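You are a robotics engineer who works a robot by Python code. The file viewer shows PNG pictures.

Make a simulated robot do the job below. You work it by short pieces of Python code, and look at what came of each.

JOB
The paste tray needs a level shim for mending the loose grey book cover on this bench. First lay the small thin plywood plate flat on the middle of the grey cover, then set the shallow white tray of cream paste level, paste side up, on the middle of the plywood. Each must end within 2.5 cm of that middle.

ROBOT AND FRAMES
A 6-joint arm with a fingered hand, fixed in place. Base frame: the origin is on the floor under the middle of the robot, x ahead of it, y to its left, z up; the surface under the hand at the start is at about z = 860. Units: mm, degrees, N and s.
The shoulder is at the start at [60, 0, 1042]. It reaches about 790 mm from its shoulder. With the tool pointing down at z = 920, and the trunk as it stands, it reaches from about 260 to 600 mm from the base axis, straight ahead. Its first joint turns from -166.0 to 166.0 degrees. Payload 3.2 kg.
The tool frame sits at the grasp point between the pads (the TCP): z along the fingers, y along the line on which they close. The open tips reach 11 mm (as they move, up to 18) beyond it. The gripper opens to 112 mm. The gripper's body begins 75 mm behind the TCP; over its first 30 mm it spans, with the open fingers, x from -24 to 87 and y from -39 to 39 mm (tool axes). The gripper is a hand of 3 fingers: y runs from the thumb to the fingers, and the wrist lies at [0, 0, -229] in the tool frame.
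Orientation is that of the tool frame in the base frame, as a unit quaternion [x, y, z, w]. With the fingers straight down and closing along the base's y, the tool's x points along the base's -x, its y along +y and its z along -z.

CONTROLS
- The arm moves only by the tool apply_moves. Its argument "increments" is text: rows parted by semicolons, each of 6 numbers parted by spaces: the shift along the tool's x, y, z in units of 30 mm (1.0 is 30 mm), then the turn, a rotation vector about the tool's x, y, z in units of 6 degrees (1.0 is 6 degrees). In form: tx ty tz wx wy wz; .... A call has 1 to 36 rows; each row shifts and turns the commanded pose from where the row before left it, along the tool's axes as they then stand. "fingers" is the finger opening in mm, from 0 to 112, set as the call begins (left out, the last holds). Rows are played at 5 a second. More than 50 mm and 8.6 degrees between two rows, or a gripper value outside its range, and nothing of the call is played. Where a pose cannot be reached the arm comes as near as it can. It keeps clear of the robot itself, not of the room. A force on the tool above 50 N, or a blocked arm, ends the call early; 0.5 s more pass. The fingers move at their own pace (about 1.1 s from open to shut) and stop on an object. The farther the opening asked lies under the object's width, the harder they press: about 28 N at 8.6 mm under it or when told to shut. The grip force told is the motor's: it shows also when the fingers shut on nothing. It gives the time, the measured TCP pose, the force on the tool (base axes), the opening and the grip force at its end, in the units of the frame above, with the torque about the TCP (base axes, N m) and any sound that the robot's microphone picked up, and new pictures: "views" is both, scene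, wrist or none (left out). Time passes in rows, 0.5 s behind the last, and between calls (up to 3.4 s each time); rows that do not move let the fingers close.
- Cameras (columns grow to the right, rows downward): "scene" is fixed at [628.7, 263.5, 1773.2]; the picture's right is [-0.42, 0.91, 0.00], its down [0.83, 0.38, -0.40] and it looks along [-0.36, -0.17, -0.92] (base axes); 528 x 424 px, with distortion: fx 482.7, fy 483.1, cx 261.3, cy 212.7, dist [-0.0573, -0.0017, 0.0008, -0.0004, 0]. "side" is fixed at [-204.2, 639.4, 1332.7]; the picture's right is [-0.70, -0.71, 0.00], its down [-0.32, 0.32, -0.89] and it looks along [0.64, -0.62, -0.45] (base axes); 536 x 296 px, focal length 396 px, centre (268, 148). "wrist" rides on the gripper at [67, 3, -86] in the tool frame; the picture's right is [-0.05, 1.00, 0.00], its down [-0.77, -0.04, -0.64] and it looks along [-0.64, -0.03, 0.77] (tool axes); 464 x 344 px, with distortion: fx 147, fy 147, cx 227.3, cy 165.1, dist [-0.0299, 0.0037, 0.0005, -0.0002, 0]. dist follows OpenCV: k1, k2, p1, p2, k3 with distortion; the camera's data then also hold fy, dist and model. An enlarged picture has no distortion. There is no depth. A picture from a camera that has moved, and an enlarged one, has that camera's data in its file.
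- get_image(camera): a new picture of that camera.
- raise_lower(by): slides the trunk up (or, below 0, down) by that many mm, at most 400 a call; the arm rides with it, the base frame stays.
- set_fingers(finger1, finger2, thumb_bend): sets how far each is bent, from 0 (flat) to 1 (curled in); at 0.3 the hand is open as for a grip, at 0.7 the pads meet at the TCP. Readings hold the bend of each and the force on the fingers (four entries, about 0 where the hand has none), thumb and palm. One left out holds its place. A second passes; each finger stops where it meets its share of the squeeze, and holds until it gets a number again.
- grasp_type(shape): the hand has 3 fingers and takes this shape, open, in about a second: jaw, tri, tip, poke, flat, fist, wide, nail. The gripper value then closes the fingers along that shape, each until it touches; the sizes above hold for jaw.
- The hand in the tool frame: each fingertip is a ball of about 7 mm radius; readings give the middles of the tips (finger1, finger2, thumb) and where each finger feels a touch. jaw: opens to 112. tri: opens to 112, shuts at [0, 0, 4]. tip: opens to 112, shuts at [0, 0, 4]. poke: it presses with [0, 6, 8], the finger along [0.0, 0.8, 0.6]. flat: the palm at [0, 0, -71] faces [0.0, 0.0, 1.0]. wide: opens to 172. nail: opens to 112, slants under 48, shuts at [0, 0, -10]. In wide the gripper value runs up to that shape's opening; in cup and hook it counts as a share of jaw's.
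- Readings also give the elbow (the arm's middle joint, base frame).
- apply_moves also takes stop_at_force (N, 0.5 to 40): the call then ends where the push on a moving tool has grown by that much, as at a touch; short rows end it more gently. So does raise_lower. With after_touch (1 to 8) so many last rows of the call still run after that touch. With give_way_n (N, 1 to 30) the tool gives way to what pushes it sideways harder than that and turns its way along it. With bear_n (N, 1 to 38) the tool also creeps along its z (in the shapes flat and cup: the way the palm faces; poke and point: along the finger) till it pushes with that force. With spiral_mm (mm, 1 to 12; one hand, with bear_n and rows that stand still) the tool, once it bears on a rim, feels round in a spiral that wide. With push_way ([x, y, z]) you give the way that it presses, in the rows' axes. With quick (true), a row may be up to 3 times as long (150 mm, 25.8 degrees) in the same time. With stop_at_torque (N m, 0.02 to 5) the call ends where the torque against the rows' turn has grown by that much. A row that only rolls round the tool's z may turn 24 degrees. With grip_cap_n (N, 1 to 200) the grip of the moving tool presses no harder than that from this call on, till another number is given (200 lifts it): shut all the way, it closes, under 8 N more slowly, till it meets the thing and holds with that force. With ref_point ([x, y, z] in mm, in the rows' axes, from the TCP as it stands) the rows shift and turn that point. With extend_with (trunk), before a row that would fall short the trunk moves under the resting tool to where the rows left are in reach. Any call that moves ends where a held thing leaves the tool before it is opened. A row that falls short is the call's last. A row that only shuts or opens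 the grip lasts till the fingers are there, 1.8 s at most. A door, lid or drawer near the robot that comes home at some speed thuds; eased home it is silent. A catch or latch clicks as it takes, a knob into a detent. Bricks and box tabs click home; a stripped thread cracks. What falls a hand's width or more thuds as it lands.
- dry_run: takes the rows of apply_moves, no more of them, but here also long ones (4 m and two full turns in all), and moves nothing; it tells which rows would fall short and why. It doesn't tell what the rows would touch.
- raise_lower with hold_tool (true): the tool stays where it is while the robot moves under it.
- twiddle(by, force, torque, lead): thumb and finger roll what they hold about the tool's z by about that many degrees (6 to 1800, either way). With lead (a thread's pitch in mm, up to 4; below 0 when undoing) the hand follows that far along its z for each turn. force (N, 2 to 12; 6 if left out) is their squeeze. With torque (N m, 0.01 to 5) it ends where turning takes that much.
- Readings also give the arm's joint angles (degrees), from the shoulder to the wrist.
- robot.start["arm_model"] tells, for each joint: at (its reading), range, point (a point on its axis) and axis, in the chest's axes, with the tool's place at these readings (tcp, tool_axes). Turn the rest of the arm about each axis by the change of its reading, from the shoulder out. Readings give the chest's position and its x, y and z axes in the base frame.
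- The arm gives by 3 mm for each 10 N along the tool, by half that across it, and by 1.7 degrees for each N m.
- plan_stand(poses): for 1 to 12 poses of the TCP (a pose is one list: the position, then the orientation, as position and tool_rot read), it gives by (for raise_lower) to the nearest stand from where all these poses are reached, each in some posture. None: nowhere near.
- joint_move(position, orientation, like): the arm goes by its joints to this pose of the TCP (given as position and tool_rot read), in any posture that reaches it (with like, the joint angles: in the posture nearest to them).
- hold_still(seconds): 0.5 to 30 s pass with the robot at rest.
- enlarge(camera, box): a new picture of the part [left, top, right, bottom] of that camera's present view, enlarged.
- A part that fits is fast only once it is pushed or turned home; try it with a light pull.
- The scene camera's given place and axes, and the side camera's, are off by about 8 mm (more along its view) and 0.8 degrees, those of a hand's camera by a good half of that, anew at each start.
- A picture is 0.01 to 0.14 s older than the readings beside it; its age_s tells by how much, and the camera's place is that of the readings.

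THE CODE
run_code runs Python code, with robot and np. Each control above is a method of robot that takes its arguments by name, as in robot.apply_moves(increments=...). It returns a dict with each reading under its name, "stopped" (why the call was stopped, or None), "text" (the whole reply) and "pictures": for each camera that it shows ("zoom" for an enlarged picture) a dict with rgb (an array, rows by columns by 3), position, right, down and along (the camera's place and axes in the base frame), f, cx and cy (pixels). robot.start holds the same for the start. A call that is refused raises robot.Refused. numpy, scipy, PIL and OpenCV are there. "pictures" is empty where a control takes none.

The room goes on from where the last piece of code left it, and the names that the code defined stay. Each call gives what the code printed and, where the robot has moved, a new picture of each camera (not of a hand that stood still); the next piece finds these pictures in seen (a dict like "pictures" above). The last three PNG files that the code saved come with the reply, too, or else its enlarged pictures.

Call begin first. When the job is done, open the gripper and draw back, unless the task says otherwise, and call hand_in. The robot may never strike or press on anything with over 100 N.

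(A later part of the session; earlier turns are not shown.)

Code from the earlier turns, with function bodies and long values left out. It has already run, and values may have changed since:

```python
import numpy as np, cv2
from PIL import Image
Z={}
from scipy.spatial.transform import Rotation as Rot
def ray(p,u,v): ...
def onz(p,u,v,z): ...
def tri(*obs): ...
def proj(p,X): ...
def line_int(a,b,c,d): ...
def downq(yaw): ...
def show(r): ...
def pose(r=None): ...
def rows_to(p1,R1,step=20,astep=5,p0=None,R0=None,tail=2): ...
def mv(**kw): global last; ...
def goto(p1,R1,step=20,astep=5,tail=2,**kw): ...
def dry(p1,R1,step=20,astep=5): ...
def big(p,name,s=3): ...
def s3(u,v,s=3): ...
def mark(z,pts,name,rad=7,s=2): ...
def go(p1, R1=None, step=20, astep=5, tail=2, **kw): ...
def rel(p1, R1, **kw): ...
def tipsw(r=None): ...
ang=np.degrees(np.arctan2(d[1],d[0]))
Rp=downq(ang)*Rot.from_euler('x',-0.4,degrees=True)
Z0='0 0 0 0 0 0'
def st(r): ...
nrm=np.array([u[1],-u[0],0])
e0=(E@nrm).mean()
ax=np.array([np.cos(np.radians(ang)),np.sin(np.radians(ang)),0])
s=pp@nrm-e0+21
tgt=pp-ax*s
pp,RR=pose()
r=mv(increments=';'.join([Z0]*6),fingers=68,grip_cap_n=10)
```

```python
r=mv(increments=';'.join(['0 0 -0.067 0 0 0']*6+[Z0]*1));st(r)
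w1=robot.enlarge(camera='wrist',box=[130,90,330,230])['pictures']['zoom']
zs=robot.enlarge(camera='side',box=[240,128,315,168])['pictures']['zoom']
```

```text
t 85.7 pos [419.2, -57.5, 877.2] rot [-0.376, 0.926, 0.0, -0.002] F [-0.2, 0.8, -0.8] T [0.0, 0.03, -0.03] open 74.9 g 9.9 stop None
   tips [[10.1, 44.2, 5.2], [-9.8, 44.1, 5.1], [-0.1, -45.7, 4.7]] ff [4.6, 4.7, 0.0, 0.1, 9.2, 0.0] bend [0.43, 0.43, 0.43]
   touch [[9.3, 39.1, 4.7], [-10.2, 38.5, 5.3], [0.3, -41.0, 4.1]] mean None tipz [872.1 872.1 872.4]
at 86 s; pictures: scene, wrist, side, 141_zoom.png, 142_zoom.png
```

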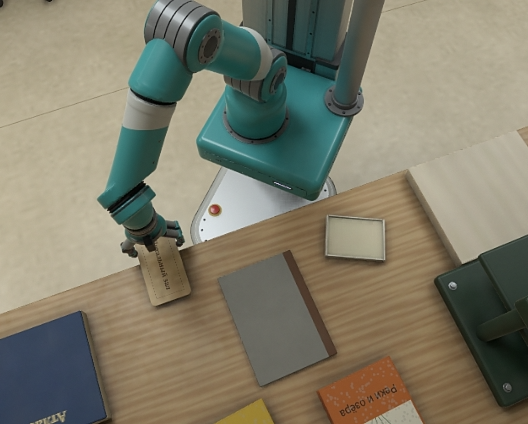

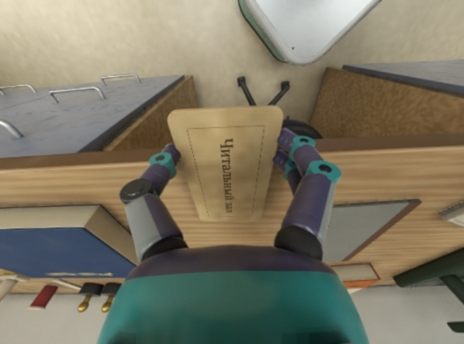

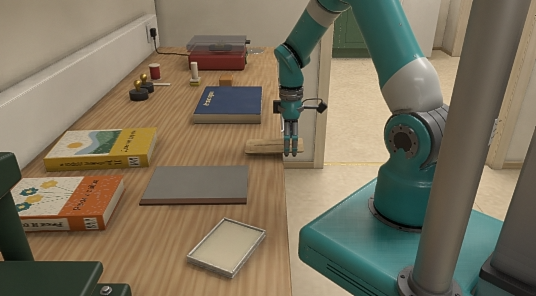

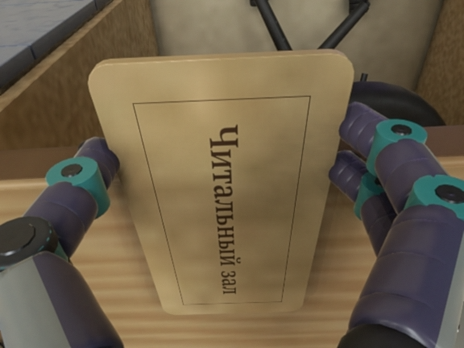

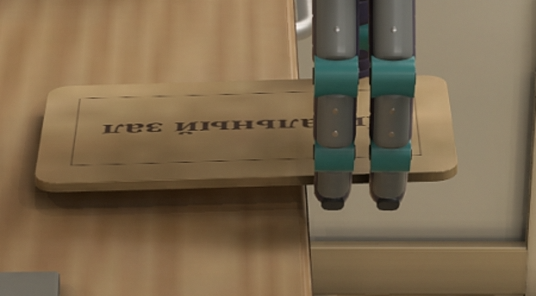

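```python
pp,RR=pose()
rows=rows_to(pp+[0,0,8],Rp,step=4,tail=0)
rows+=rows_to(pp+[0,0,16]+ax*80,Rp,step=10,p0=pp+[0,0,8],R0=Rp,tail=1)
r=mv(increments=';'.join(rows));st(r)
w1=robot.enlarge(camera='wrist',box=[130,90,330,230])['pictures']['zoom']
zs=robot.enlarge(camera='side',box=[200,120,290,170])['pictures']['zoom']
zc=robot.enlarge(camera='scene',box=[125,255,225,355])['pictures']['zoom']
```

```text
t 88.5 pos [476.3, -1.6, 893.5] rot [-0.381, 0.925, 0.006, 0.002] F [-0.7, -0.6, -0.4] T [0.01, 0.02, -0.01] open 74.9 g 10.0 stop None
   tips [[10.1, 44.2, 5.2], [-9.8, 44.1, 5.1], [-0.1, -45.7, 4.7]] ff [4.6, 4.5, 0.1, 0.0, 9.1, 0.0] bend [0.43, 0.43, 0.43]
   touch [[10.3, 38.8, 4.7], [-10.7, 38.4, 5.0], [-0.1, -41.2, 4.0]] mean None tipz [888.6 888.9 888.4]
at 89 s; pictures: scene, wrist, side, 145_zoom.png, 146_zoom.png, 147_zoom.png
```

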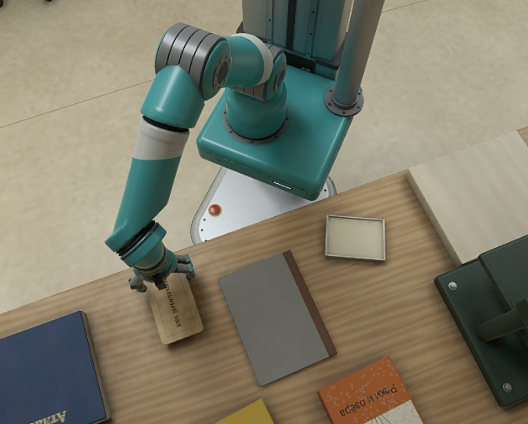

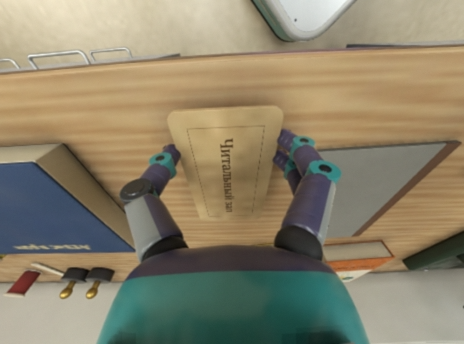

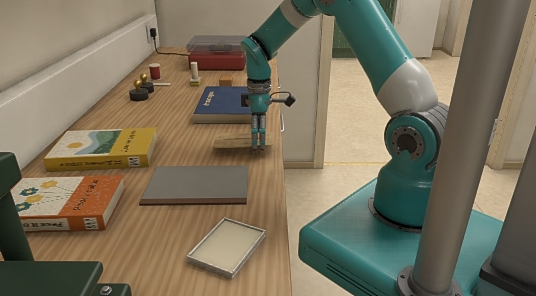

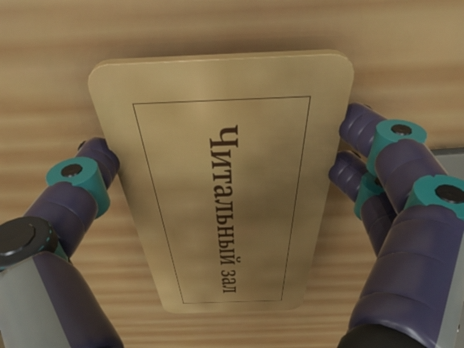

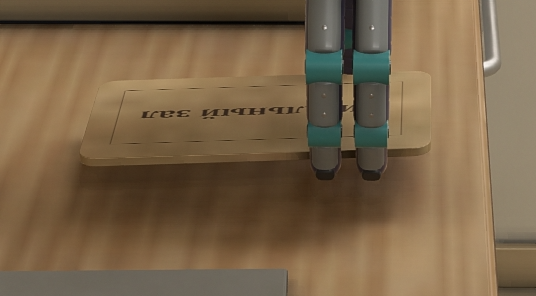

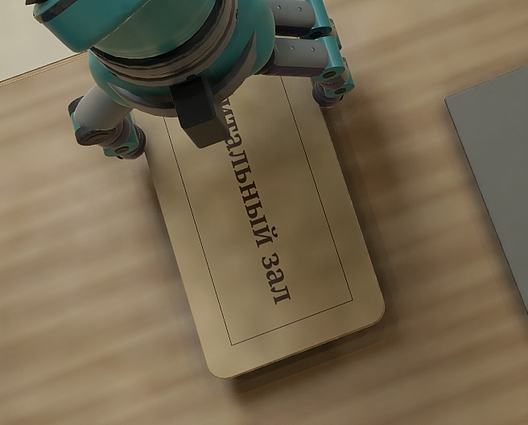

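```python
q=np.array([onz(zc,*uv,z) for uv,z in [((280,78),890),((353,300),885),((231,345),885),((166,118),890)]])
d=(q[1]-q[0])+(q[2]-q[3]);d[2]=0;d/=np.linalg.norm(d);pa=np.degrees(np.arctan2(d[1],d[0]))
pcen=(q[1]+q[2])/2-d*61.7
pp,RR=pose();off=RR.inv().apply(pcen-pp);print(pcen,pa,off)
cov=np.array([onz(Z['z3'],*uv,865) for uv in [(111,111),(295,38),(416,302),(219,389)]]);CC=cov.mean(0)
dc=cov[2]+cov[3]-cov[0]-cov[1];ca=np.degrees(np.arctan2(dc[1],dc[0]));print(CC,ca)
yaw_now=np.degrees(np.arctan2(*(-RR.apply([1,0,0]))[[1,0]]));print(yaw_now)
Rc=downq(yaw_now+ca-pa)*Rot.from_euler('x',-0.2,degrees=True)
tg=CC-Rc.apply([off[0],off[1],0]);tg[2]=895;print(tg)
r=rel(tg,Rc,step=12);st(r)
zs=robot.enlarge(camera='side',box=[130,145,260,215])['pictures']['zoom']
zc=robot.enlarge(camera='scene',box=[200,235,355,400])['pictures']['zoom']
w1=robot.enlarge(camera='wrist',box=[80,20,380,240])['pictures']['zoom']
```

```text
[506.2  23.3 885. ] 45.207268219802 [-38.7  -3.5   8.8]
[446.  209.5 865. ] 47.086344703254014
44.77046542631651
[416.9 183.7 895. ]
t 92.4 pos [416.6, 183.8, 895.4] rot [-0.395, 0.919, 0.003, -0.002] F [0.3, -0.1, -0.5] T [-0.01, 0.0, -0.01] open 74.8 g 9.9 stop None
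   tips [[10.1, 44.2, 5.2], [-9.8, 44.1, 5.1], [-0.1, -45.7, 4.7]] ff [4.6, 4.5, 0.1, 0.0, 9.0, 0.1] bend [0.43, 0.43, 0.43]
   touch [[10.2, 39.2, 4.7], [-10.8, 39.0, 4.7], [0.4, -41.1, 3.5]] mean [-0.18, 0.1, -0.42] tipz [890.5 890.6 890.4]
at 92 s; pictures: scene, wrist, side, 150_zoom.png, 151_zoom.png, 152_zoom.png
```

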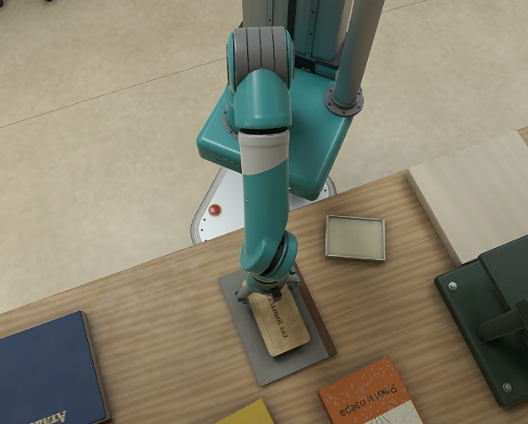

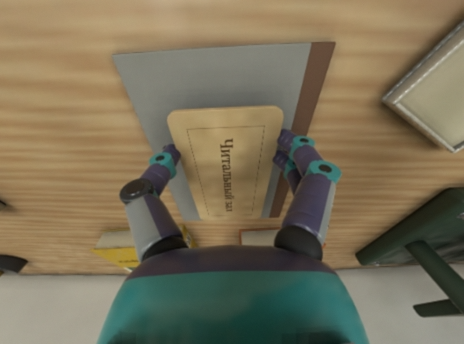

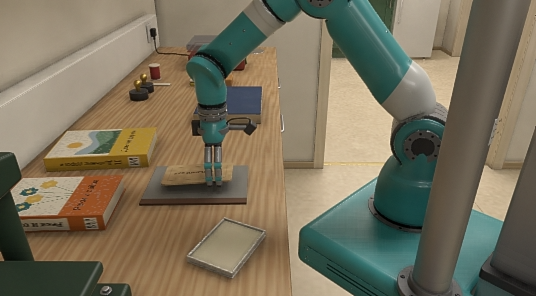

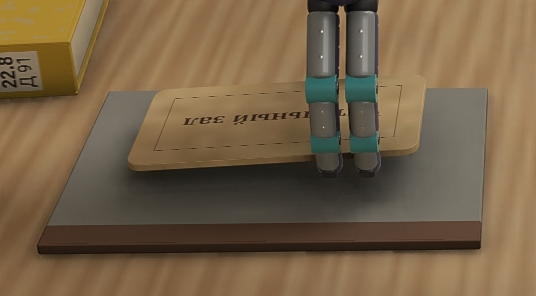

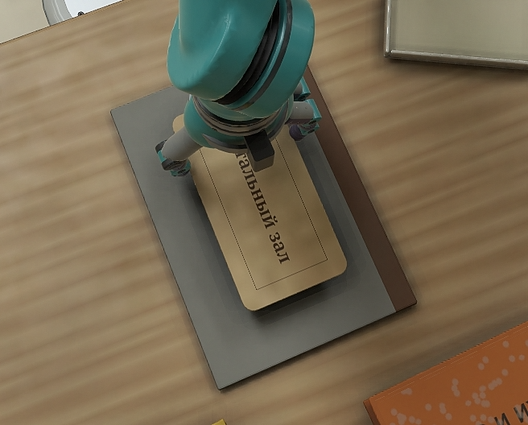

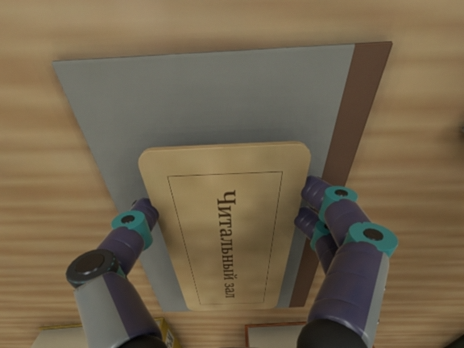

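```python
r=mv(increments=';'.join(['0 0 0.1 0 0 0']*3+[Z0]));st(r)
r=mv(increments=';'.join(['0 0 0.033 0 0 0']*14),stop_at_force=2.5);st(r)
zs=robot.enlarge(camera='side',box=[130,145,260,215])['pictures']['zoom']
zc=robot.enlarge(camera='scene',box=[200,235,355,400])['pictures']['zoom']
q=np.array([onz(zc,*uv,z) for uv,z in [((328,260),870),((256,290),870)]])
```

```text
t 93.3 pos [417.9, 184.4, 886.6] rot [-0.394, 0.919, 0.005, -0.002] F [0.3, 0.3, -0.1] T [-0.04, 0.03, -0.02] open 74.8 g 10.3 stop None
   tips [[10.1, 44.2, 5.2], [-9.8, 44.1, 5.1], [-0.1, -45.7, 4.7]] ff [4.7, 4.5, 0.1, 0.0, 9.1, 0.0] bend [0.43, 0.43, 0.43]
   touch [[10.5, 38.5, 4.9], [-9.3, 39.0, 4.6], [-0.3, -41.1, 4.4]] mean None tipz [881.9 882.  881.4]
t 96.2 pos [417.7, 184.8, 877.4] rot [-0.394, 0.919, 0.005, -0.002] F [-0.4, -1.3, 1.2] T [-0.01, 0.01, 0.0] open 75.4 g 10.7 stop stopped in row 12: the force on the tool changed by as much as was asked; the commanded pose now lies on the row's line, as far along as the tool got
   tips [[10.1, 44.2, 5.2], [-9.8, 44.1, 5.1], [-0.1, -45.7, 4.7]] ff [4.5, 4.8, 0.1, 0.1, 9.8, 0.0] bend [0.43, 0.43, 0.44]
   touch [[9.7, 38.8, 4.6], [-10.2, 40.6, 5.0], [-0.8, -41.4, 4.7]] mean None tipz [872.7 872.8 872.2]
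at 96 s; pictures: scene, wrist, side, 156_zoom.png, 157_zoom.png
```

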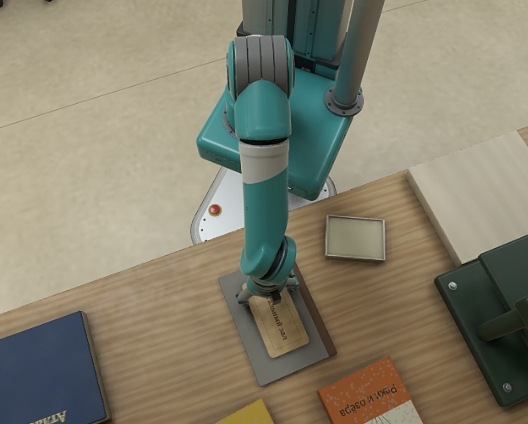

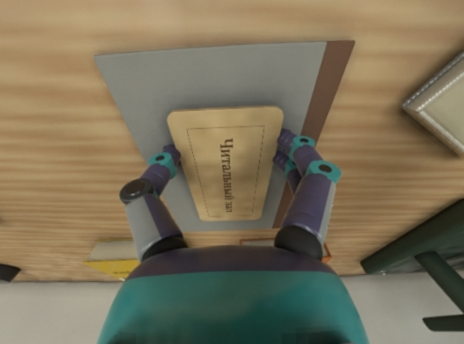

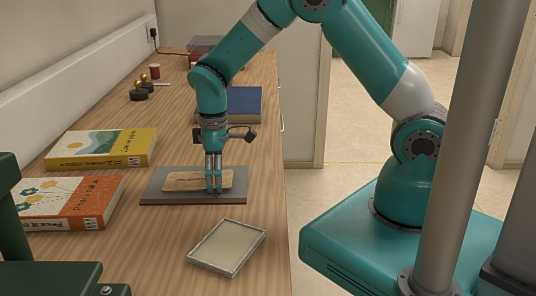

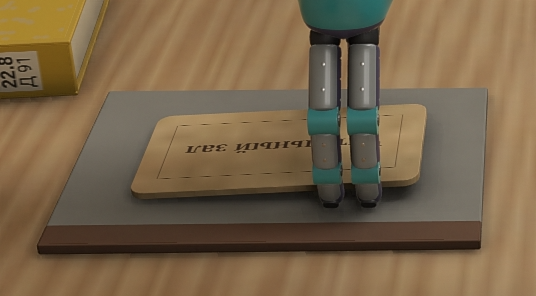

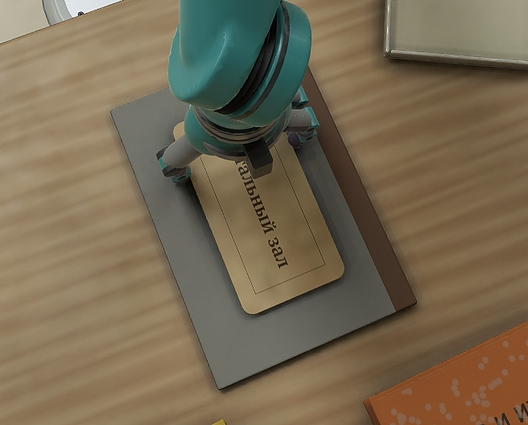

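```python
q=np.array([onz(zc,*uv,z) for uv,z in [((325,264),869),((254,294),869)]])
dd=np.array([np.cos(np.radians(ca)),np.sin(np.radians(ca)),0])
print('plate centre',q.mean(0)-dd*61.7,CC)
r=mv(increments='0 0 -0.015 0 0 0;'+Z0)
r=mv(increments=';'.join([Z0]*5),fingers=88);st(r)
print(r['text'])
r=mv(increments=';'.join(['0 0 -0.1 0 0 0']*2+['0 0 -0.4 0 0 0']*6+[Z0]));st(r)
zs=robot.enlarge(camera='side',box=[130,145,260,215])['pictures']['zoom']
w1=robot.enlarge(camera='wrist',box=[80,0,380,220])['pictures']['zoom']
```

```text
plate centre [445.  206.5 869. ] [446.  209.5 865. ]
t 96.6 pos [417.9, 182.7, 876.6] rot [-0.395, 0.919, 0.005, -0.002] F [0.0, 0.0, 0.7] T [0.0, 0.01, -0.04] open 75.4 g 10.2 stop None
   tips [[10.1, 44.2, 5.2], [-9.8, 44.1, 5.1], [-0.1, -45.7, 4.7]] ff [4.7, 4.7, 0.1, 0.0, 9.7, 0.1] bend [0.43, 0.43, 0.44]
t 98.6 pos [417.9, 182.7, 876.6] rot [-0.395, 0.919, 0.005, -0.002] F [0.0, 0.3, -0.4] T [-0.01, -0.01, -0.02] open 87.4 g 0.2 stop None
   tips [[10.3, 49.6, 5.5], [-10.0, 50.4, 5.7], [-0.3, -51.3, 3.9]] ff [0.1, 0.0, 0.0, 0.0, 0.1, 0.0] bend [0.39, 0.39, 0.39]
   touch None mean [0.13, -0.02, 0.01] tipz [871.6 871.4 872.1]
time: 98.6
position: [417.9, 182.7, 876.6]
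tool_rot: [-0.395, 0.919, 0.005, -0.002]
wrist_force: [0.0, 0.3, -0.4]
mean force: [0.13, -0.02, 0.01]
wrist_torque: [-0.01, -0.01, -0.02]
opening: 87.4
grasp_force: 0.2
shape: jaw
bend: [0.39, 0.39, 0.39]
finger forces: [0.1, 0.0, 0.0, 0.0, 0.1, 0.0]
fingertips: [[10.3, 49.6, 5.5], [-10.0, 50.4, 5.7], [-0.3, -51.3, 3.9]]
joint angles: [-26.8, 34.1, 0.0, 101.1, -13.1, 52.4, -124.0]
elbow: [233.4, 87.4, 1268.1]
joints allow a turn about the tool's z of: [290.0, -50.0]
trunk travel left (down, up): [-525.0, 65.0]
chest position: [0.2, -0.5, 1042.7]
chest axes: [[1.0, 0.0, 0.0], [0.0, 1.0, -0.0001], [0.0, 0.0001, 1.0]]
t 100.6 pos [416.0, 183.9, 955.0] rot [-0.393, 0.919, 0.006, -0.002] F [0.0, 0.1, 0.0] T [-0.02, 0.0, -0.04] open 87.4 g 0.1 stop None
   tips [[10.0, 51.4, 5.2], [-10.0, 50.4, 5.7], [0.1, -51.4, 4.7]] ff [0.0, 0.1, 0.1, 0.0, 0.1, 0.0] bend [0.39, 0.39, 0.39]
   touch None mean None tipz [950.4 949.9 949.7]
at 101 s; pictures: scene, wrist, side, 162_zoom.png, 163_zoom.png
```

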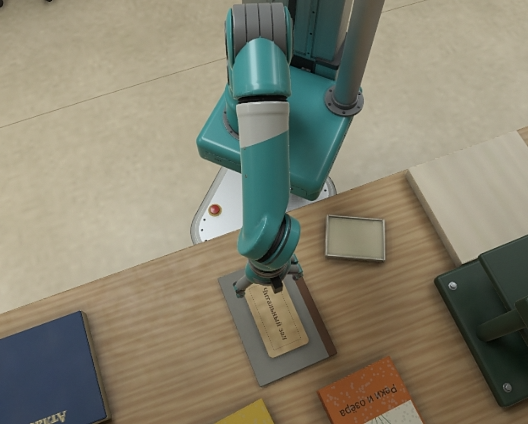

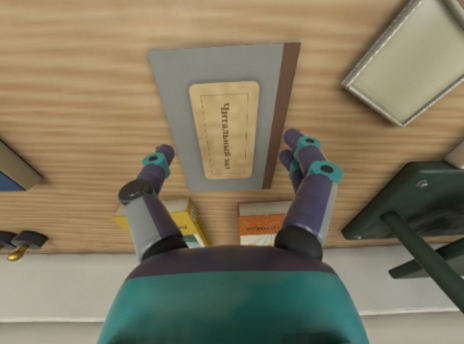

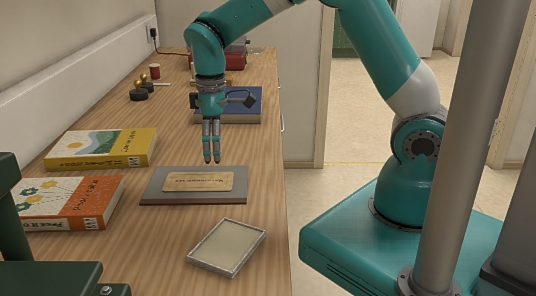

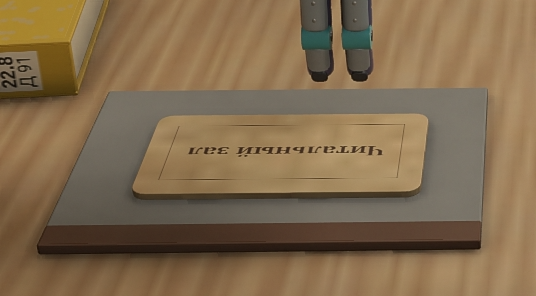

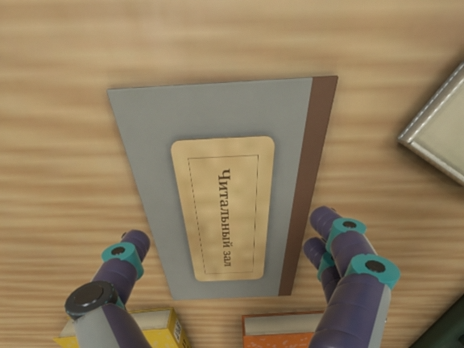

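```python
zt=robot.enlarge(camera='scene',box=[305,195,405,280])['pictures']['zoom']
tq=np.array([onz(zt,*uv,872) for uv in [(126,100),(408,123),(410,328),(119,302)]]);TC=tq.mean(0)
dt=tq[1]+tq[2]-tq[0]-tq[3];ta=np.degrees(np.arctan2(dt[1],dt[0]));print(tq,TC,ta)
Rt=downq(ta)*Rot.from_euler('x',-0.3,degrees=True)
dry([TC[0],TC[1],955],Rt,step=12,astep=4)
print(robot.plan_stand(poses=[[TC[0],TC[1],872]+list(Rt.as_quat())])['text'])
```

```text
[[217.8 223.3 872. ]
 [179.3 331.3 872. ]
 [262.1 360.4 872. ]
 [299.8 252.7 872. ]] [239.7 291.9 872. ] 109.46213237681867
every row is in reach
fingertips at the last pose, as now bent (base frame): [[196.0, 264.0, 950.0], [190.0, 283.0, 950.0], [290.0, 308.0, 951.0]]
by: 0.0
at 101 s; pictures: scene, wrist, side, 165_zoom.png
```

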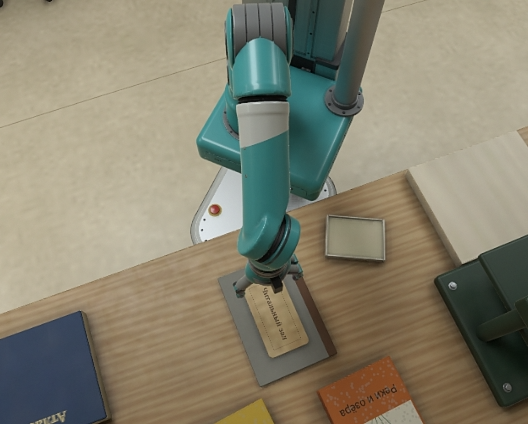

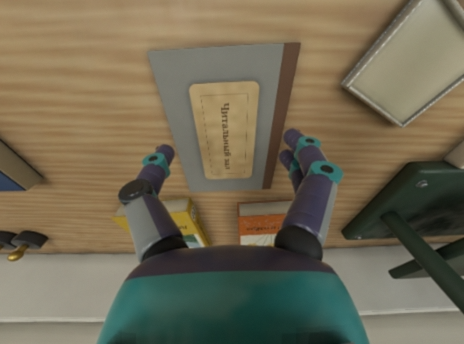

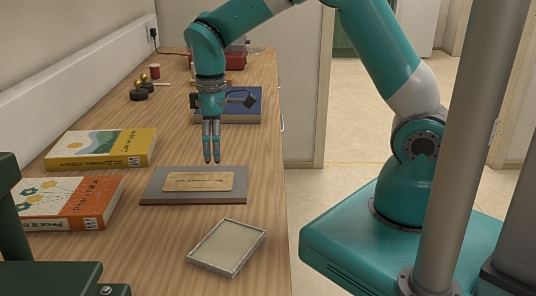

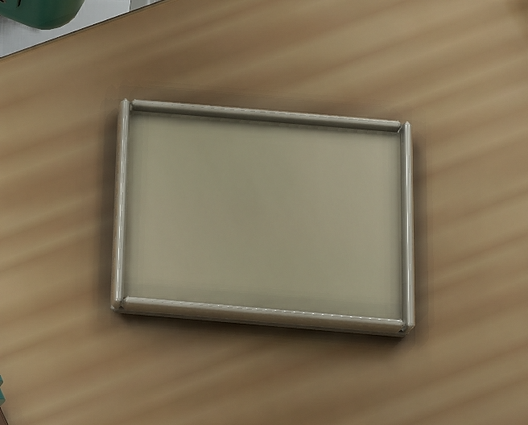

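```python
r=rel([TC[0],TC[1],955],Rt,step=12,astep=4,fingers=112,grip_cap_n=200);print(r['joint angles'])
zp=robot.enlarge(camera='scene',box=[200,235,355,400])['pictures']['zoom']
r=rel([TC[0],TC[1],905],Rt,step=10);print(r['joint angles'])
w1=robot.enlarge(camera='wrist',box=[100,20,360,220])['pictures']['zoom']
zs=robot.enlarge(camera='side',box=[165,195,295,285])['pictures']['zoom']
big(zp,'a.png',2);big(w1,'b.png',2);big(zs,'c.png',2)
```

```text
t 104.6 pos [239.6, 289.7, 954.9] rot [0.817, -0.577, 0.001, 0.006] F [-0.6, -0.8, 0.0] T [-0.01, 0.01, -0.01] open 112.1 g 0.0 stop None
   tips [[10.0, 62.8, 5.3], [-10.2, 63.3, 5.3], [-0.3, -64.2, 2.7]] ff [0.0, 0.0, 0.0, 0.0, 0.0, 0.0] bend [0.29, 0.29, 0.3]
[-58.2, 16.3, 0.0, 111.2, -17.0, 62.1, -158.0]
t 106.2 pos [241.2, 292.2, 905.5] rot [0.817, -0.576, -0.001, 0.0] F [-0.7, 0.7, 1.2] T [0.04, 0.0, 0.01] open 112.1 g 0.1 stop None
   tips [[10.0, 62.8, 5.3], [-10.2, 63.3, 5.3], [-0.3, -64.2, 2.7]] ff [0.0, 0.0, 0.0, 0.0, 0.1, 0.0] bend [0.29, 0.29, 0.3]
[-58.3, 22.1, 0.0, 115.4, -13.0, 49.5, -154.2]
at 106 s; pictures: scene, wrist, side, a.png, b.png, c.png
```

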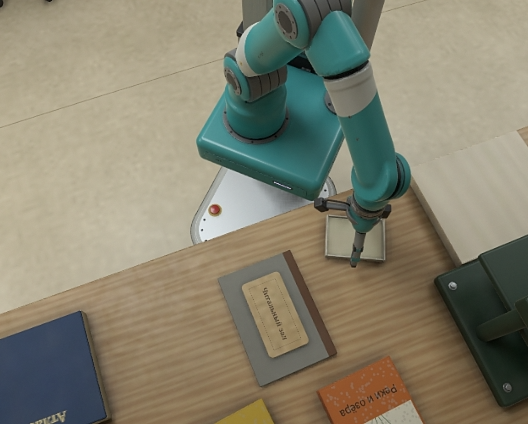

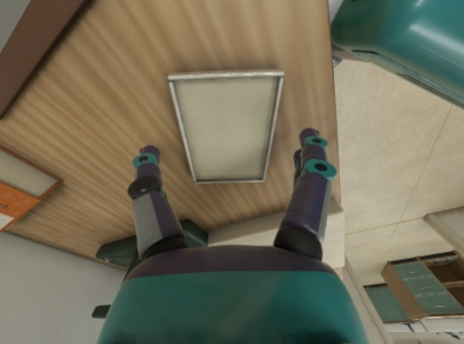

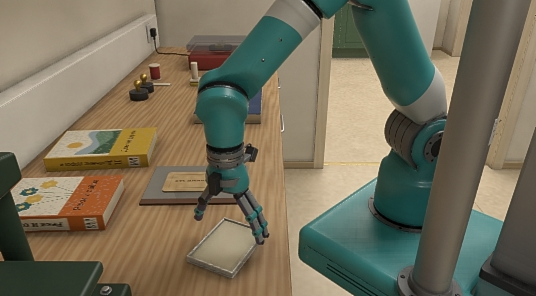

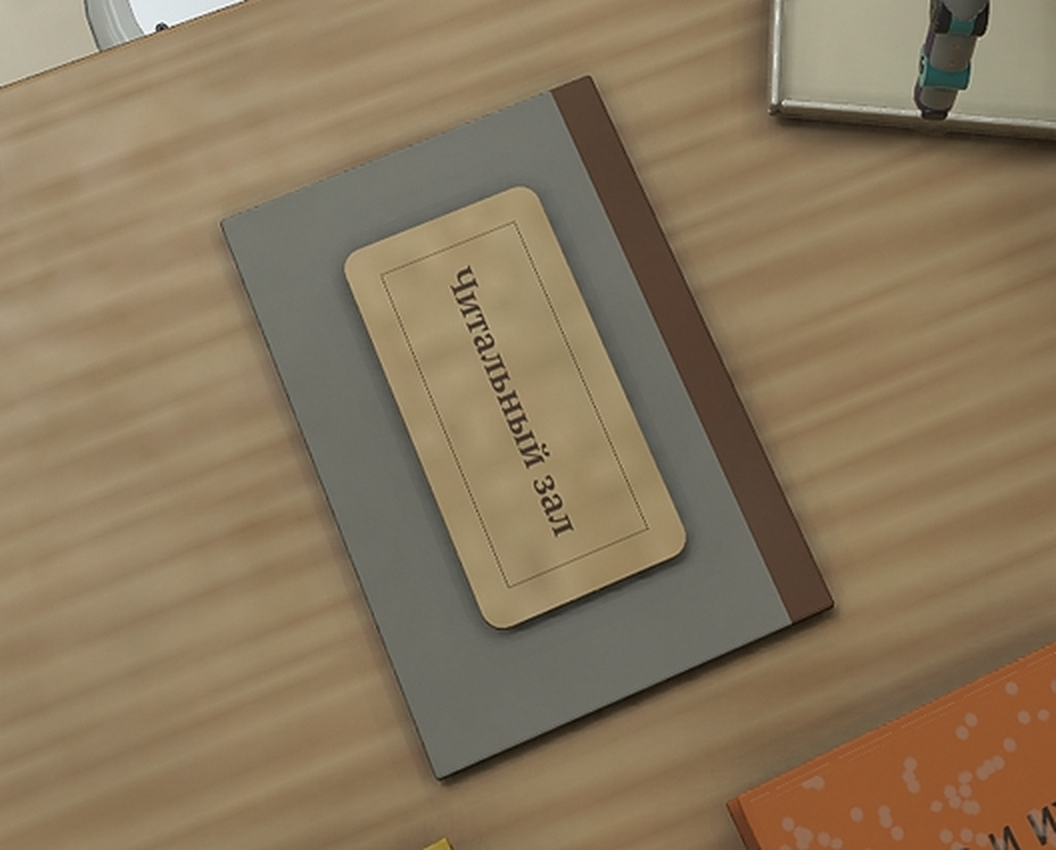

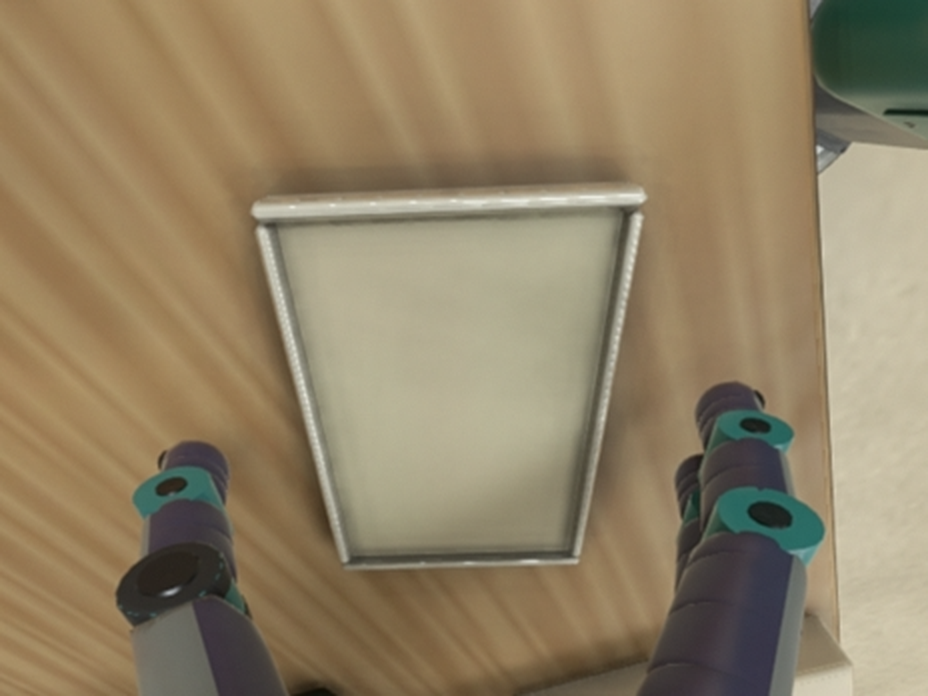

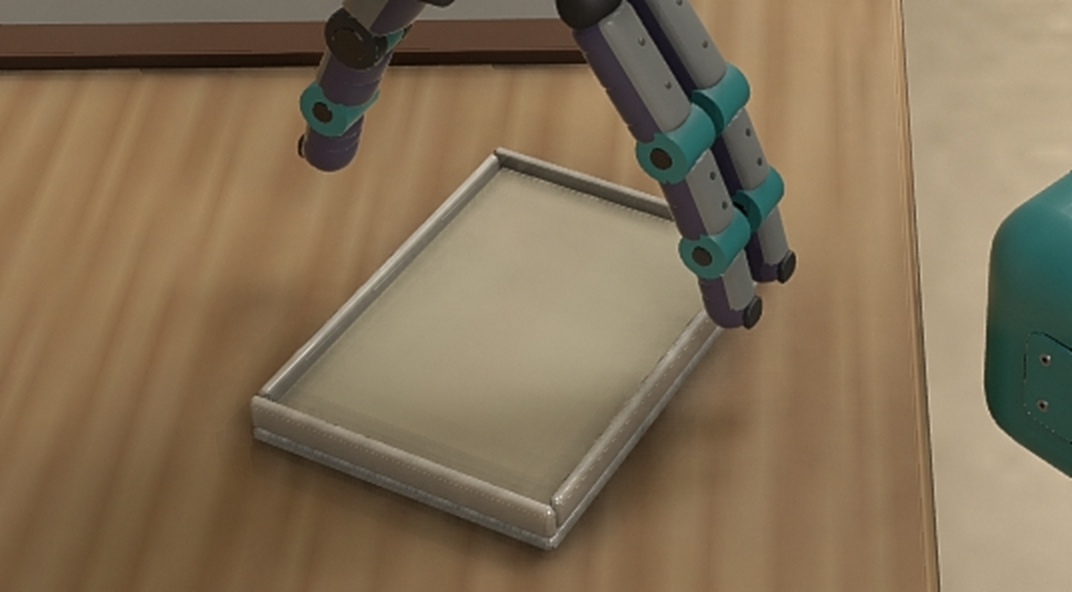

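```python
pq=np.array([onz(zp,*s3(*uv,2),869) for uv in [(381,275),(515,222),(648,528),(509,587)]]);PC=pq.mean(0)
dp=pq[2]+pq[3]-pq[0]-pq[1];pa=np.degrees(np.arctan2(dp[1],dp[0]))
cq=np.array([onz(zp,*s3(*uv,2),865) for uv in [(222,221),(590,75),(833,604),(438,778)]])
print('plate',PC,pa,'cover',cq.mean(0),'offset',PC-cq.mean(0))
pp,RR=pose()
for z in (872,875):
    wq=np.array([onz(w1,*s3(*uv,2),z) for uv in [(252,207),(646,193),(579,565),(343,569)]])
    print(z,RR.inv().apply(wq-pp),RR.inv().apply(wq.mean(0)-pp),wq.mean(0))
r=rel([TC[0],TC[1],888],Rt,step=5);st(r)
w1=robot.enlarge(camera='wrist',box=[100,20,360,220])['pictures']['zoom']
zs=robot.enlarge(camera='side',box=[165,195,295,285])['pictures']['zoom']
zc=robot.enlarge(camera='scene',box=[305,195,405,280])['pictures']['zoom']
```

```text
plate [444.9 206.3 869. ] 47.06155580626304 cover [445.7 209.2 865. ] offset [-0.7 -3.   4. ]
872 [[ 51.6 -40.8  33.4]
 [ 50.2  41.3  33.5]
 [-59.8  40.   33.6]
 [-57.9 -42.6  33.5]] [-4.  -0.5 33.5] [240.3 296.1 872. ]
875 [[ 52.  -39.7  30.4]
 [ 50.6  40.3  30.5]
 [-56.7  39.1  30.6]
 [-54.7 -41.5  30.5]] [-2.2 -0.4 30.5] [240.8 294.5 875. ]
t 107.4 pos [239.4, 293.0, 887.0] rot [0.817, -0.577, -0.001, 0.0] F [0.1, 0.9, -0.8] T [-0.03, 0.0, -0.05] open 112.1 g 0.1 stop None
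   tips [[10.0, 62.8, 5.3], [-10.2, 63.3, 5.3], [-0.3, -64.2, 2.7]] ff [0.0, 0.0, 0.0, 0.0, 0.0, 0.0] bend [0.29, 0.29, 0.3]
   touch None mean [-0.21, -0.09, -0.29] tipz [881.8 881.8 884.2]
at 107 s; pictures: scene, wrist, side, 176_zoom.png, 177_zoom.png, 178_zoom.png
```

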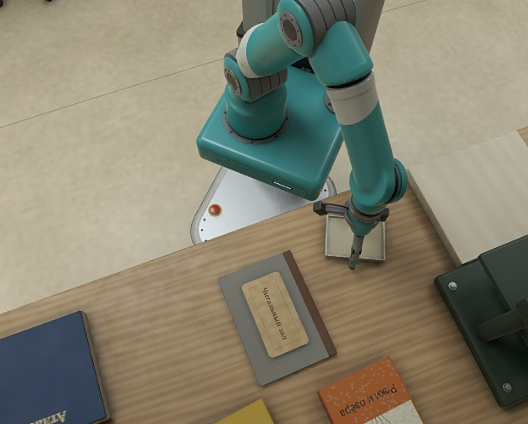

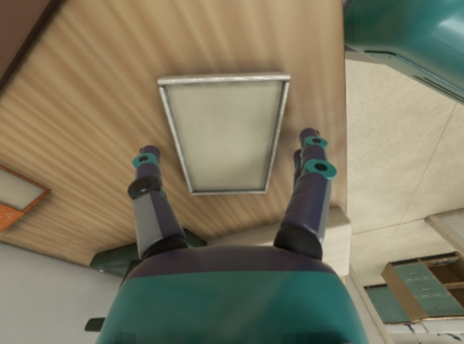

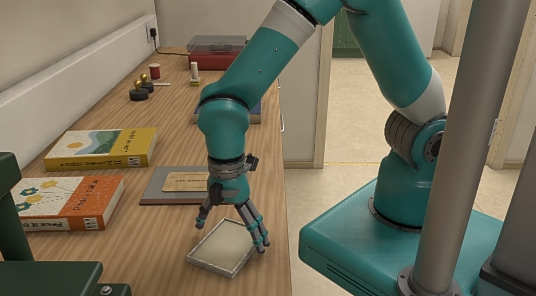

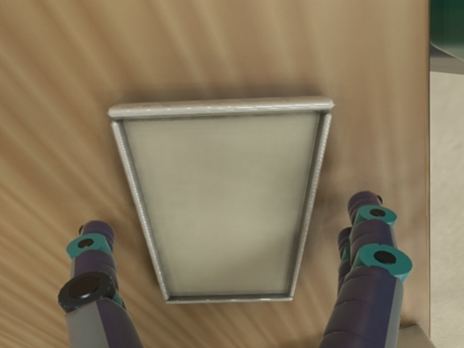

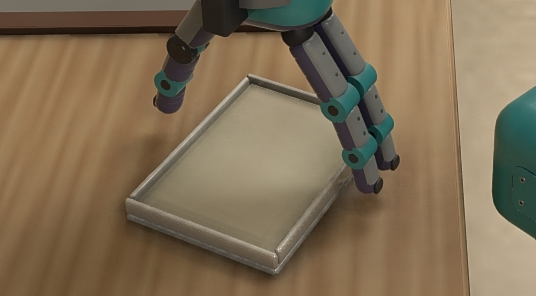

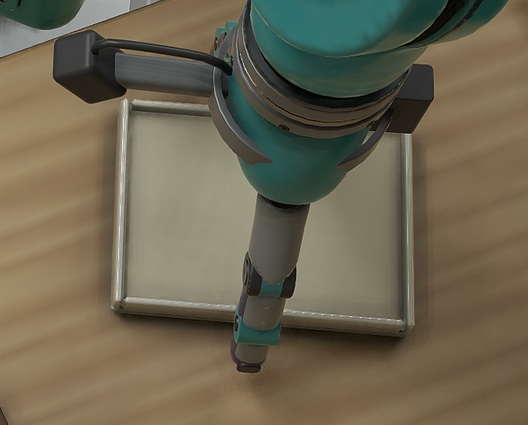

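```python
mark(zc,tipsw(),'a.png');mark(zs,tipsw(),'b.png')
pp,RR=pose()
wq=np.array([onz(w1,*uv,873) for uv in [(109,110),(334,103),(293,300),(166,302)]])
print(RR.inv().apply(wq-pp),RR.inv().apply(wq.mean(0)-pp),wq.mean(0))
```

```text
[[ 53.3 -40.6  13.9]
 [ 51.8  39.4  14. ]
 [-54.4  38.3  14.1]
 [-52.8 -41.6  14. ]] [-0.5 -1.1 14. ] [240.2 293.9 873. ]
at 107 s; pictures: a.png, b.png
```

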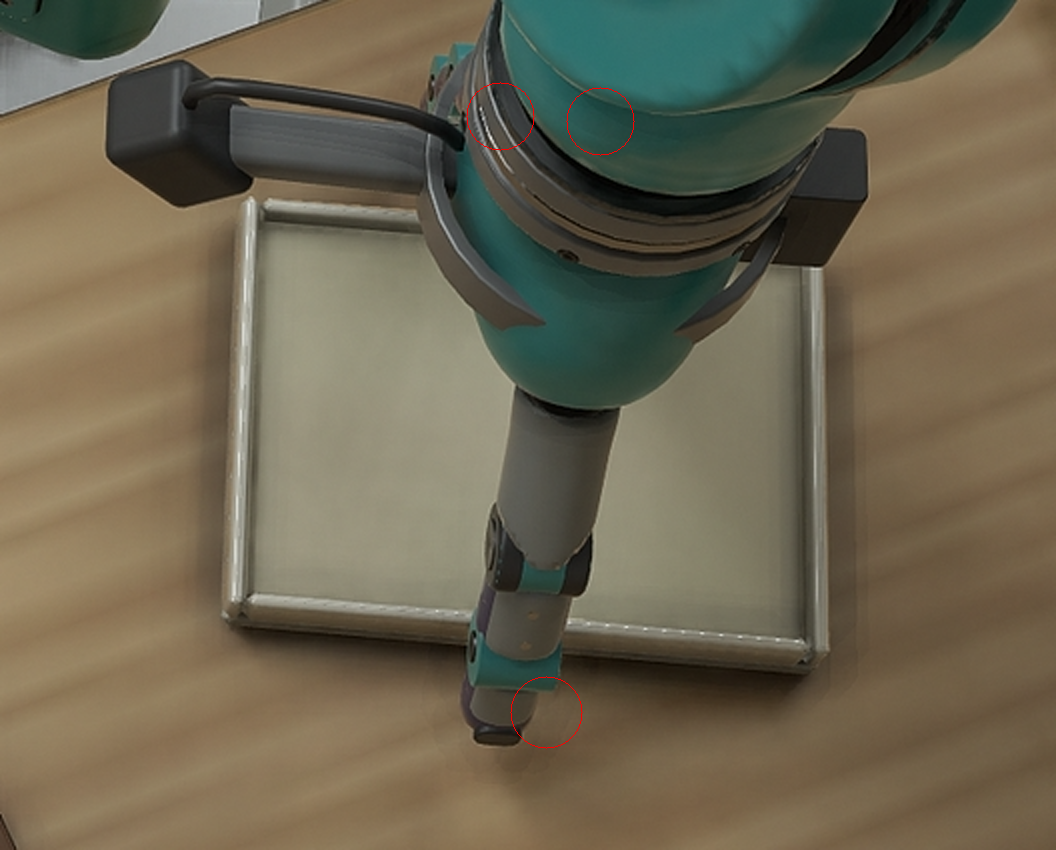

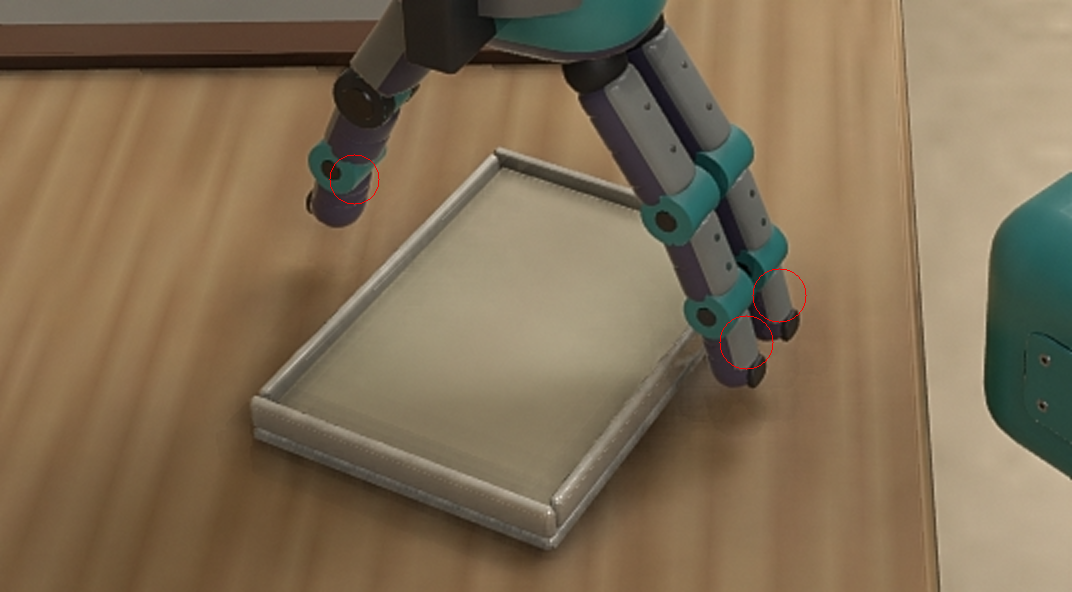

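```python
pp,RR=pose()
TG=pp+RR.apply([-5.5,-0.5,0])
r=rel([TG[0],TG[1],884],Rt,step=3,fingers=104);st(r)
r=rel([TG[0],TG[1],873],Rt,step=1.5,stop_at_force=3);st(r)
w1=robot.enlarge(camera='wrist',box=[100,40,360,230])['pictures']['zoom']
zs=robot.enlarge(camera='side',box=[165,200,295,285])['pictures']['zoom']
zc=robot.enlarge(camera='scene',box=[305,195,405,280])['pictures']['zoom']
```

```text
t 108.7 pos [238.0, 298.8, 883.7] rot [0.817, -0.577, -0.002, 0.005] F [0.3, -0.1, 0.5] T [0.01, 0.01, -0.01] open 101.8 g 0.0 stop None
   tips [[10.3, 56.9, 5.8], [-10.8, 56.6, 5.3], [-1.2, -57.0, 3.8]] ff [0.0, 0.1, 0.0, 0.0, 0.0, 0.0] bend [0.34, 0.34, 0.34]
   touch None mean [-0.03, -0.37, 0.53] tipz [878.5 879.  879.3]
t 110.9 pos [238.3, 297.4, 874.3] rot [0.817, -0.577, -0.002, 0.005] F [0.5, 0.5, -0.7] T [0.0, 0.02, 0.01] open 103.6 g 0.1 stop None
   tips [[10.1, 57.2, 5.1], [-10.5, 57.9, 5.0], [-0.3, -60.3, 2.7]] ff [0.0, 0.0, 0.0, 0.1, 0.0, 0.0] bend [0.33, 0.33, 0.34]
   touch None mean [0.23, -0.28, 0.11] tipz [869.8 869.9 871. ]
at 111 s; pictures: scene, wrist, side, 182_zoom.png, 183_zoom.png, 184_zoom.png
```

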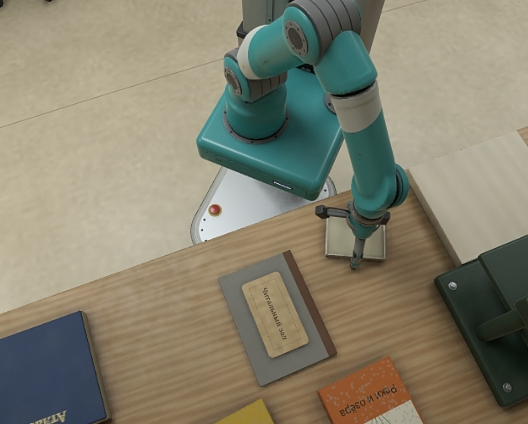

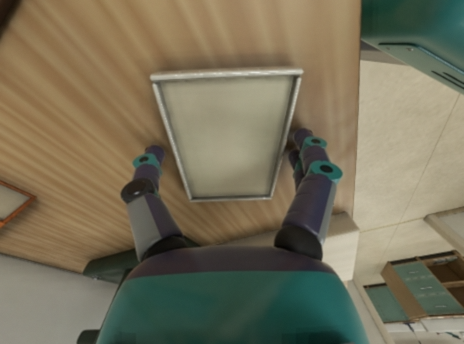

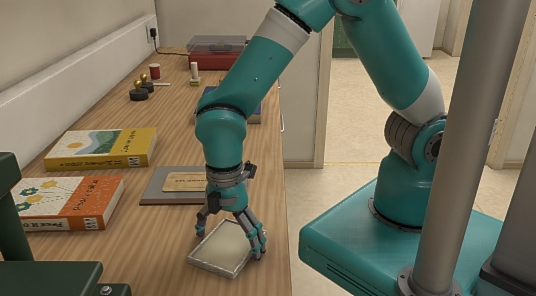

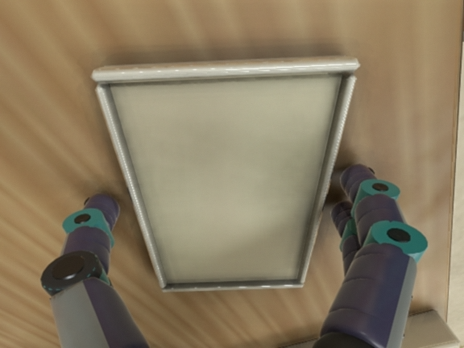

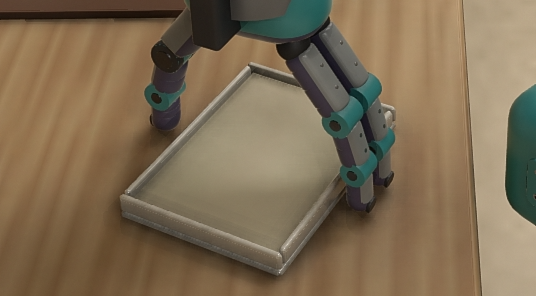

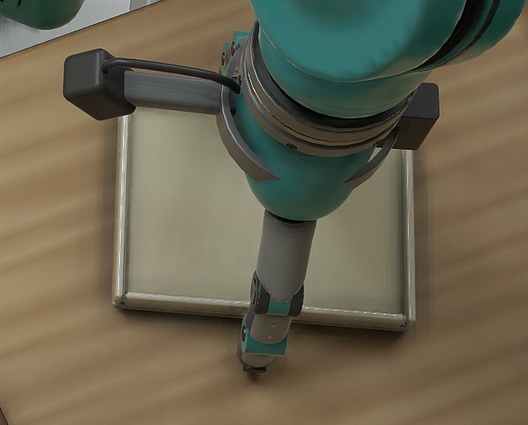

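```python
r=mv(increments='0 0 0.033 0 0 0;0 0 0.033 0 0 0;'+Z0,stop_at_force=2);st(r)
r=mv(increments=';'.join([Z0]*4),fingers=92,grip_cap_n=4);st(r)
r=mv(increments=';'.join([Z0]*8),fingers=72,grip_cap_n=5);st(r)
r=mv(increments=';'.join([Z0]*5),fingers=68,grip_cap_n=10);st(r)
w1=robot.enlarge(camera='wrist',box=[100,40,360,230])['pictures']['zoom']
zs=robot.enlarge(camera='side',box=[165,200,295,285])['pictures']['zoom']
```

```text
t 111.7 pos [238.9, 297.1, 872.2] rot [0.817, -0.576, -0.002, 0.005] F [-0.5, 0.6, 0.1] T [0.01, -0.02, 0.01] open 103.6 g 0.1 stop None
   tips [[10.1, 57.2, 5.1], [-10.5, 57.9, 5.0], [-0.3, -60.3, 2.7]] ff [0.0, 0.1, 0.0, 0.1, 0.0, 0.0] bend [0.33, 0.33, 0.34]
   touch None mean None tipz [867.7 867.8 868.9]
t 113.6 pos [238.9, 297.0, 872.3] rot [0.817, -0.577, -0.002, 0.005] F [-0.1, -0.5, 0.3] T [0.01, 0.0, 0.02] open 91.4 g 0.2 stop None
   tips [[9.3, 53.3, 4.1], [-10.0, 53.1, 4.8], [0.2, -54.3, 3.1]] ff [0.0, 0.1, 0.1, 0.1, 0.0, 0.0] bend [0.37, 0.37, 0.38]
   touch None mean [-0.21, 0.11, 0.07] tipz [868.8 868.  868.6]
t 115.8 pos [238.8, 297.0, 872.5] rot [0.817, -0.576, -0.001, 0.005] F [-0.3, -1.0, 1.3] T [0.01, -0.01, 0.04] open 86.4 g 4.8 stop None
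   tips [[10.4, 49.5, 5.4], [-9.8, 48.6, 4.1], [0.2, -51.0, 4.2]] ff [2.3, 2.5, 0.1, 0.0, 4.7, 0.0] bend [0.39, 0.4, 0.39]
   touch [[9.5, 44.8, 4.9], [-9.9, 43.5, 4.1], [0.1, -46.5, 1.5]] mean [-0.08, -0.13, 0.38] tipz [867.6 868.8 867.8]
t 117.0 pos [238.9, 297.0, 872.5] rot [0.817, -0.576, -0.002, 0.005] F [0.1, 0.2, 0.6] T [-0.03, 0.0, 0.01] open 85.2 g 9.9 stop None
   tips [[10.4, 49.5, 5.4], [-9.8, 48.6, 4.1], [0.2, -51.0, 4.2]] ff [4.5, 4.5, 0.0, 0.0, 9.3, 0.0] bend [0.4, 0.4, 0.4]
   touch [[10.0, 43.9, 5.5], [-9.6, 43.7, 3.6], [0.0, -45.7, 1.7]] mean [0.05, 0.35, 0.68] tipz [867.6 868.9 867.8]
at 117 s; pictures: scene, wrist, side, 190_zoom.png, 191_zoom.png
```

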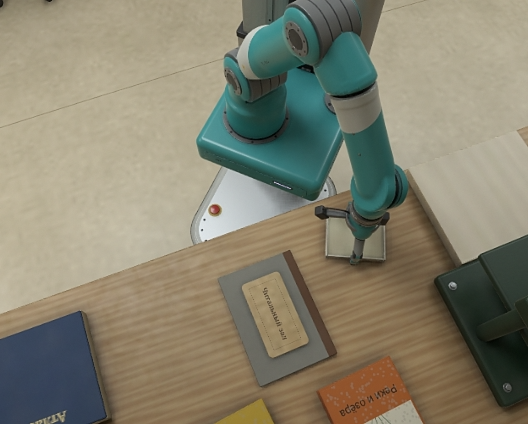

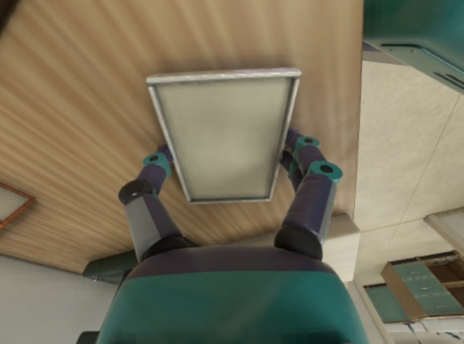

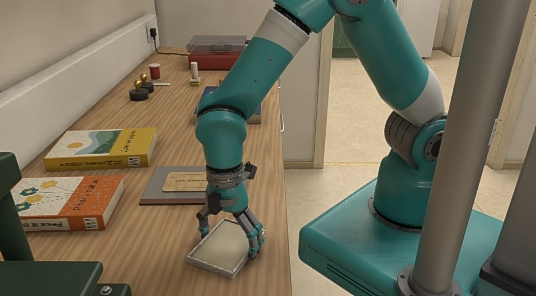

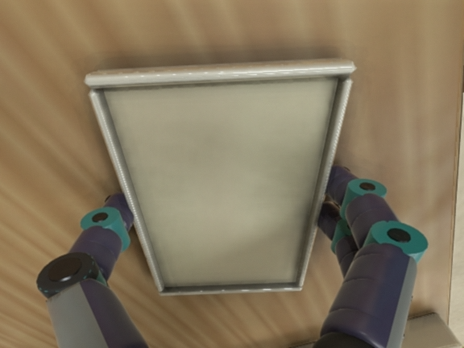

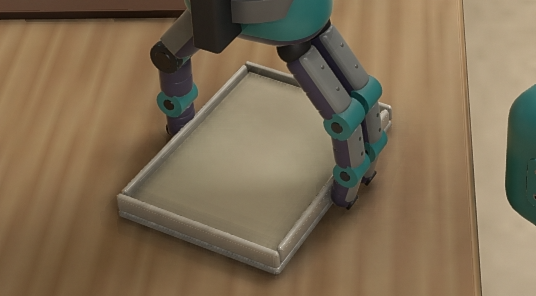

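```python
wa=w1
r=mv(increments=';'.join(['0 0 -0.067 0 0 0']*5+[Z0]*4));st(r)
w1=robot.enlarge(camera='wrist',box=[100,40,360,230])['pictures']['zoom']
zs=robot.enlarge(camera='side',box=[165,200,295,285])['pictures']['zoom']
Image.fromarray(np.hstack([wa['rgb'],w1['rgb']])).save('a.png');big(zs,'b.png',2)
```

```text
t 118.9 pos [238.0, 296.7, 882.6] rot [0.817, -0.577, -0.002, 0.005] F [-0.4, 0.2, -4.1] T [0.01, -0.04, 0.03] open 85.1 g 10.1 stop None
   tips [[10.4, 49.5, 5.4], [-9.8, 48.6, 4.1], [0.2, -51.0, 4.2]] ff [4.6, 4.8, 0.0, 0.0, 9.3, 0.0] bend [0.4, 0.4, 0.4]
   touch [[8.8, 44.0, 5.3], [-9.8, 44.3, 3.8], [0.7, -45.7, 1.9]] mean [0.24, -0.29, -3.27] tipz [877.7 879.  877.9]
at 119 s; pictures: scene, wrist, side, a.png, b.png
```

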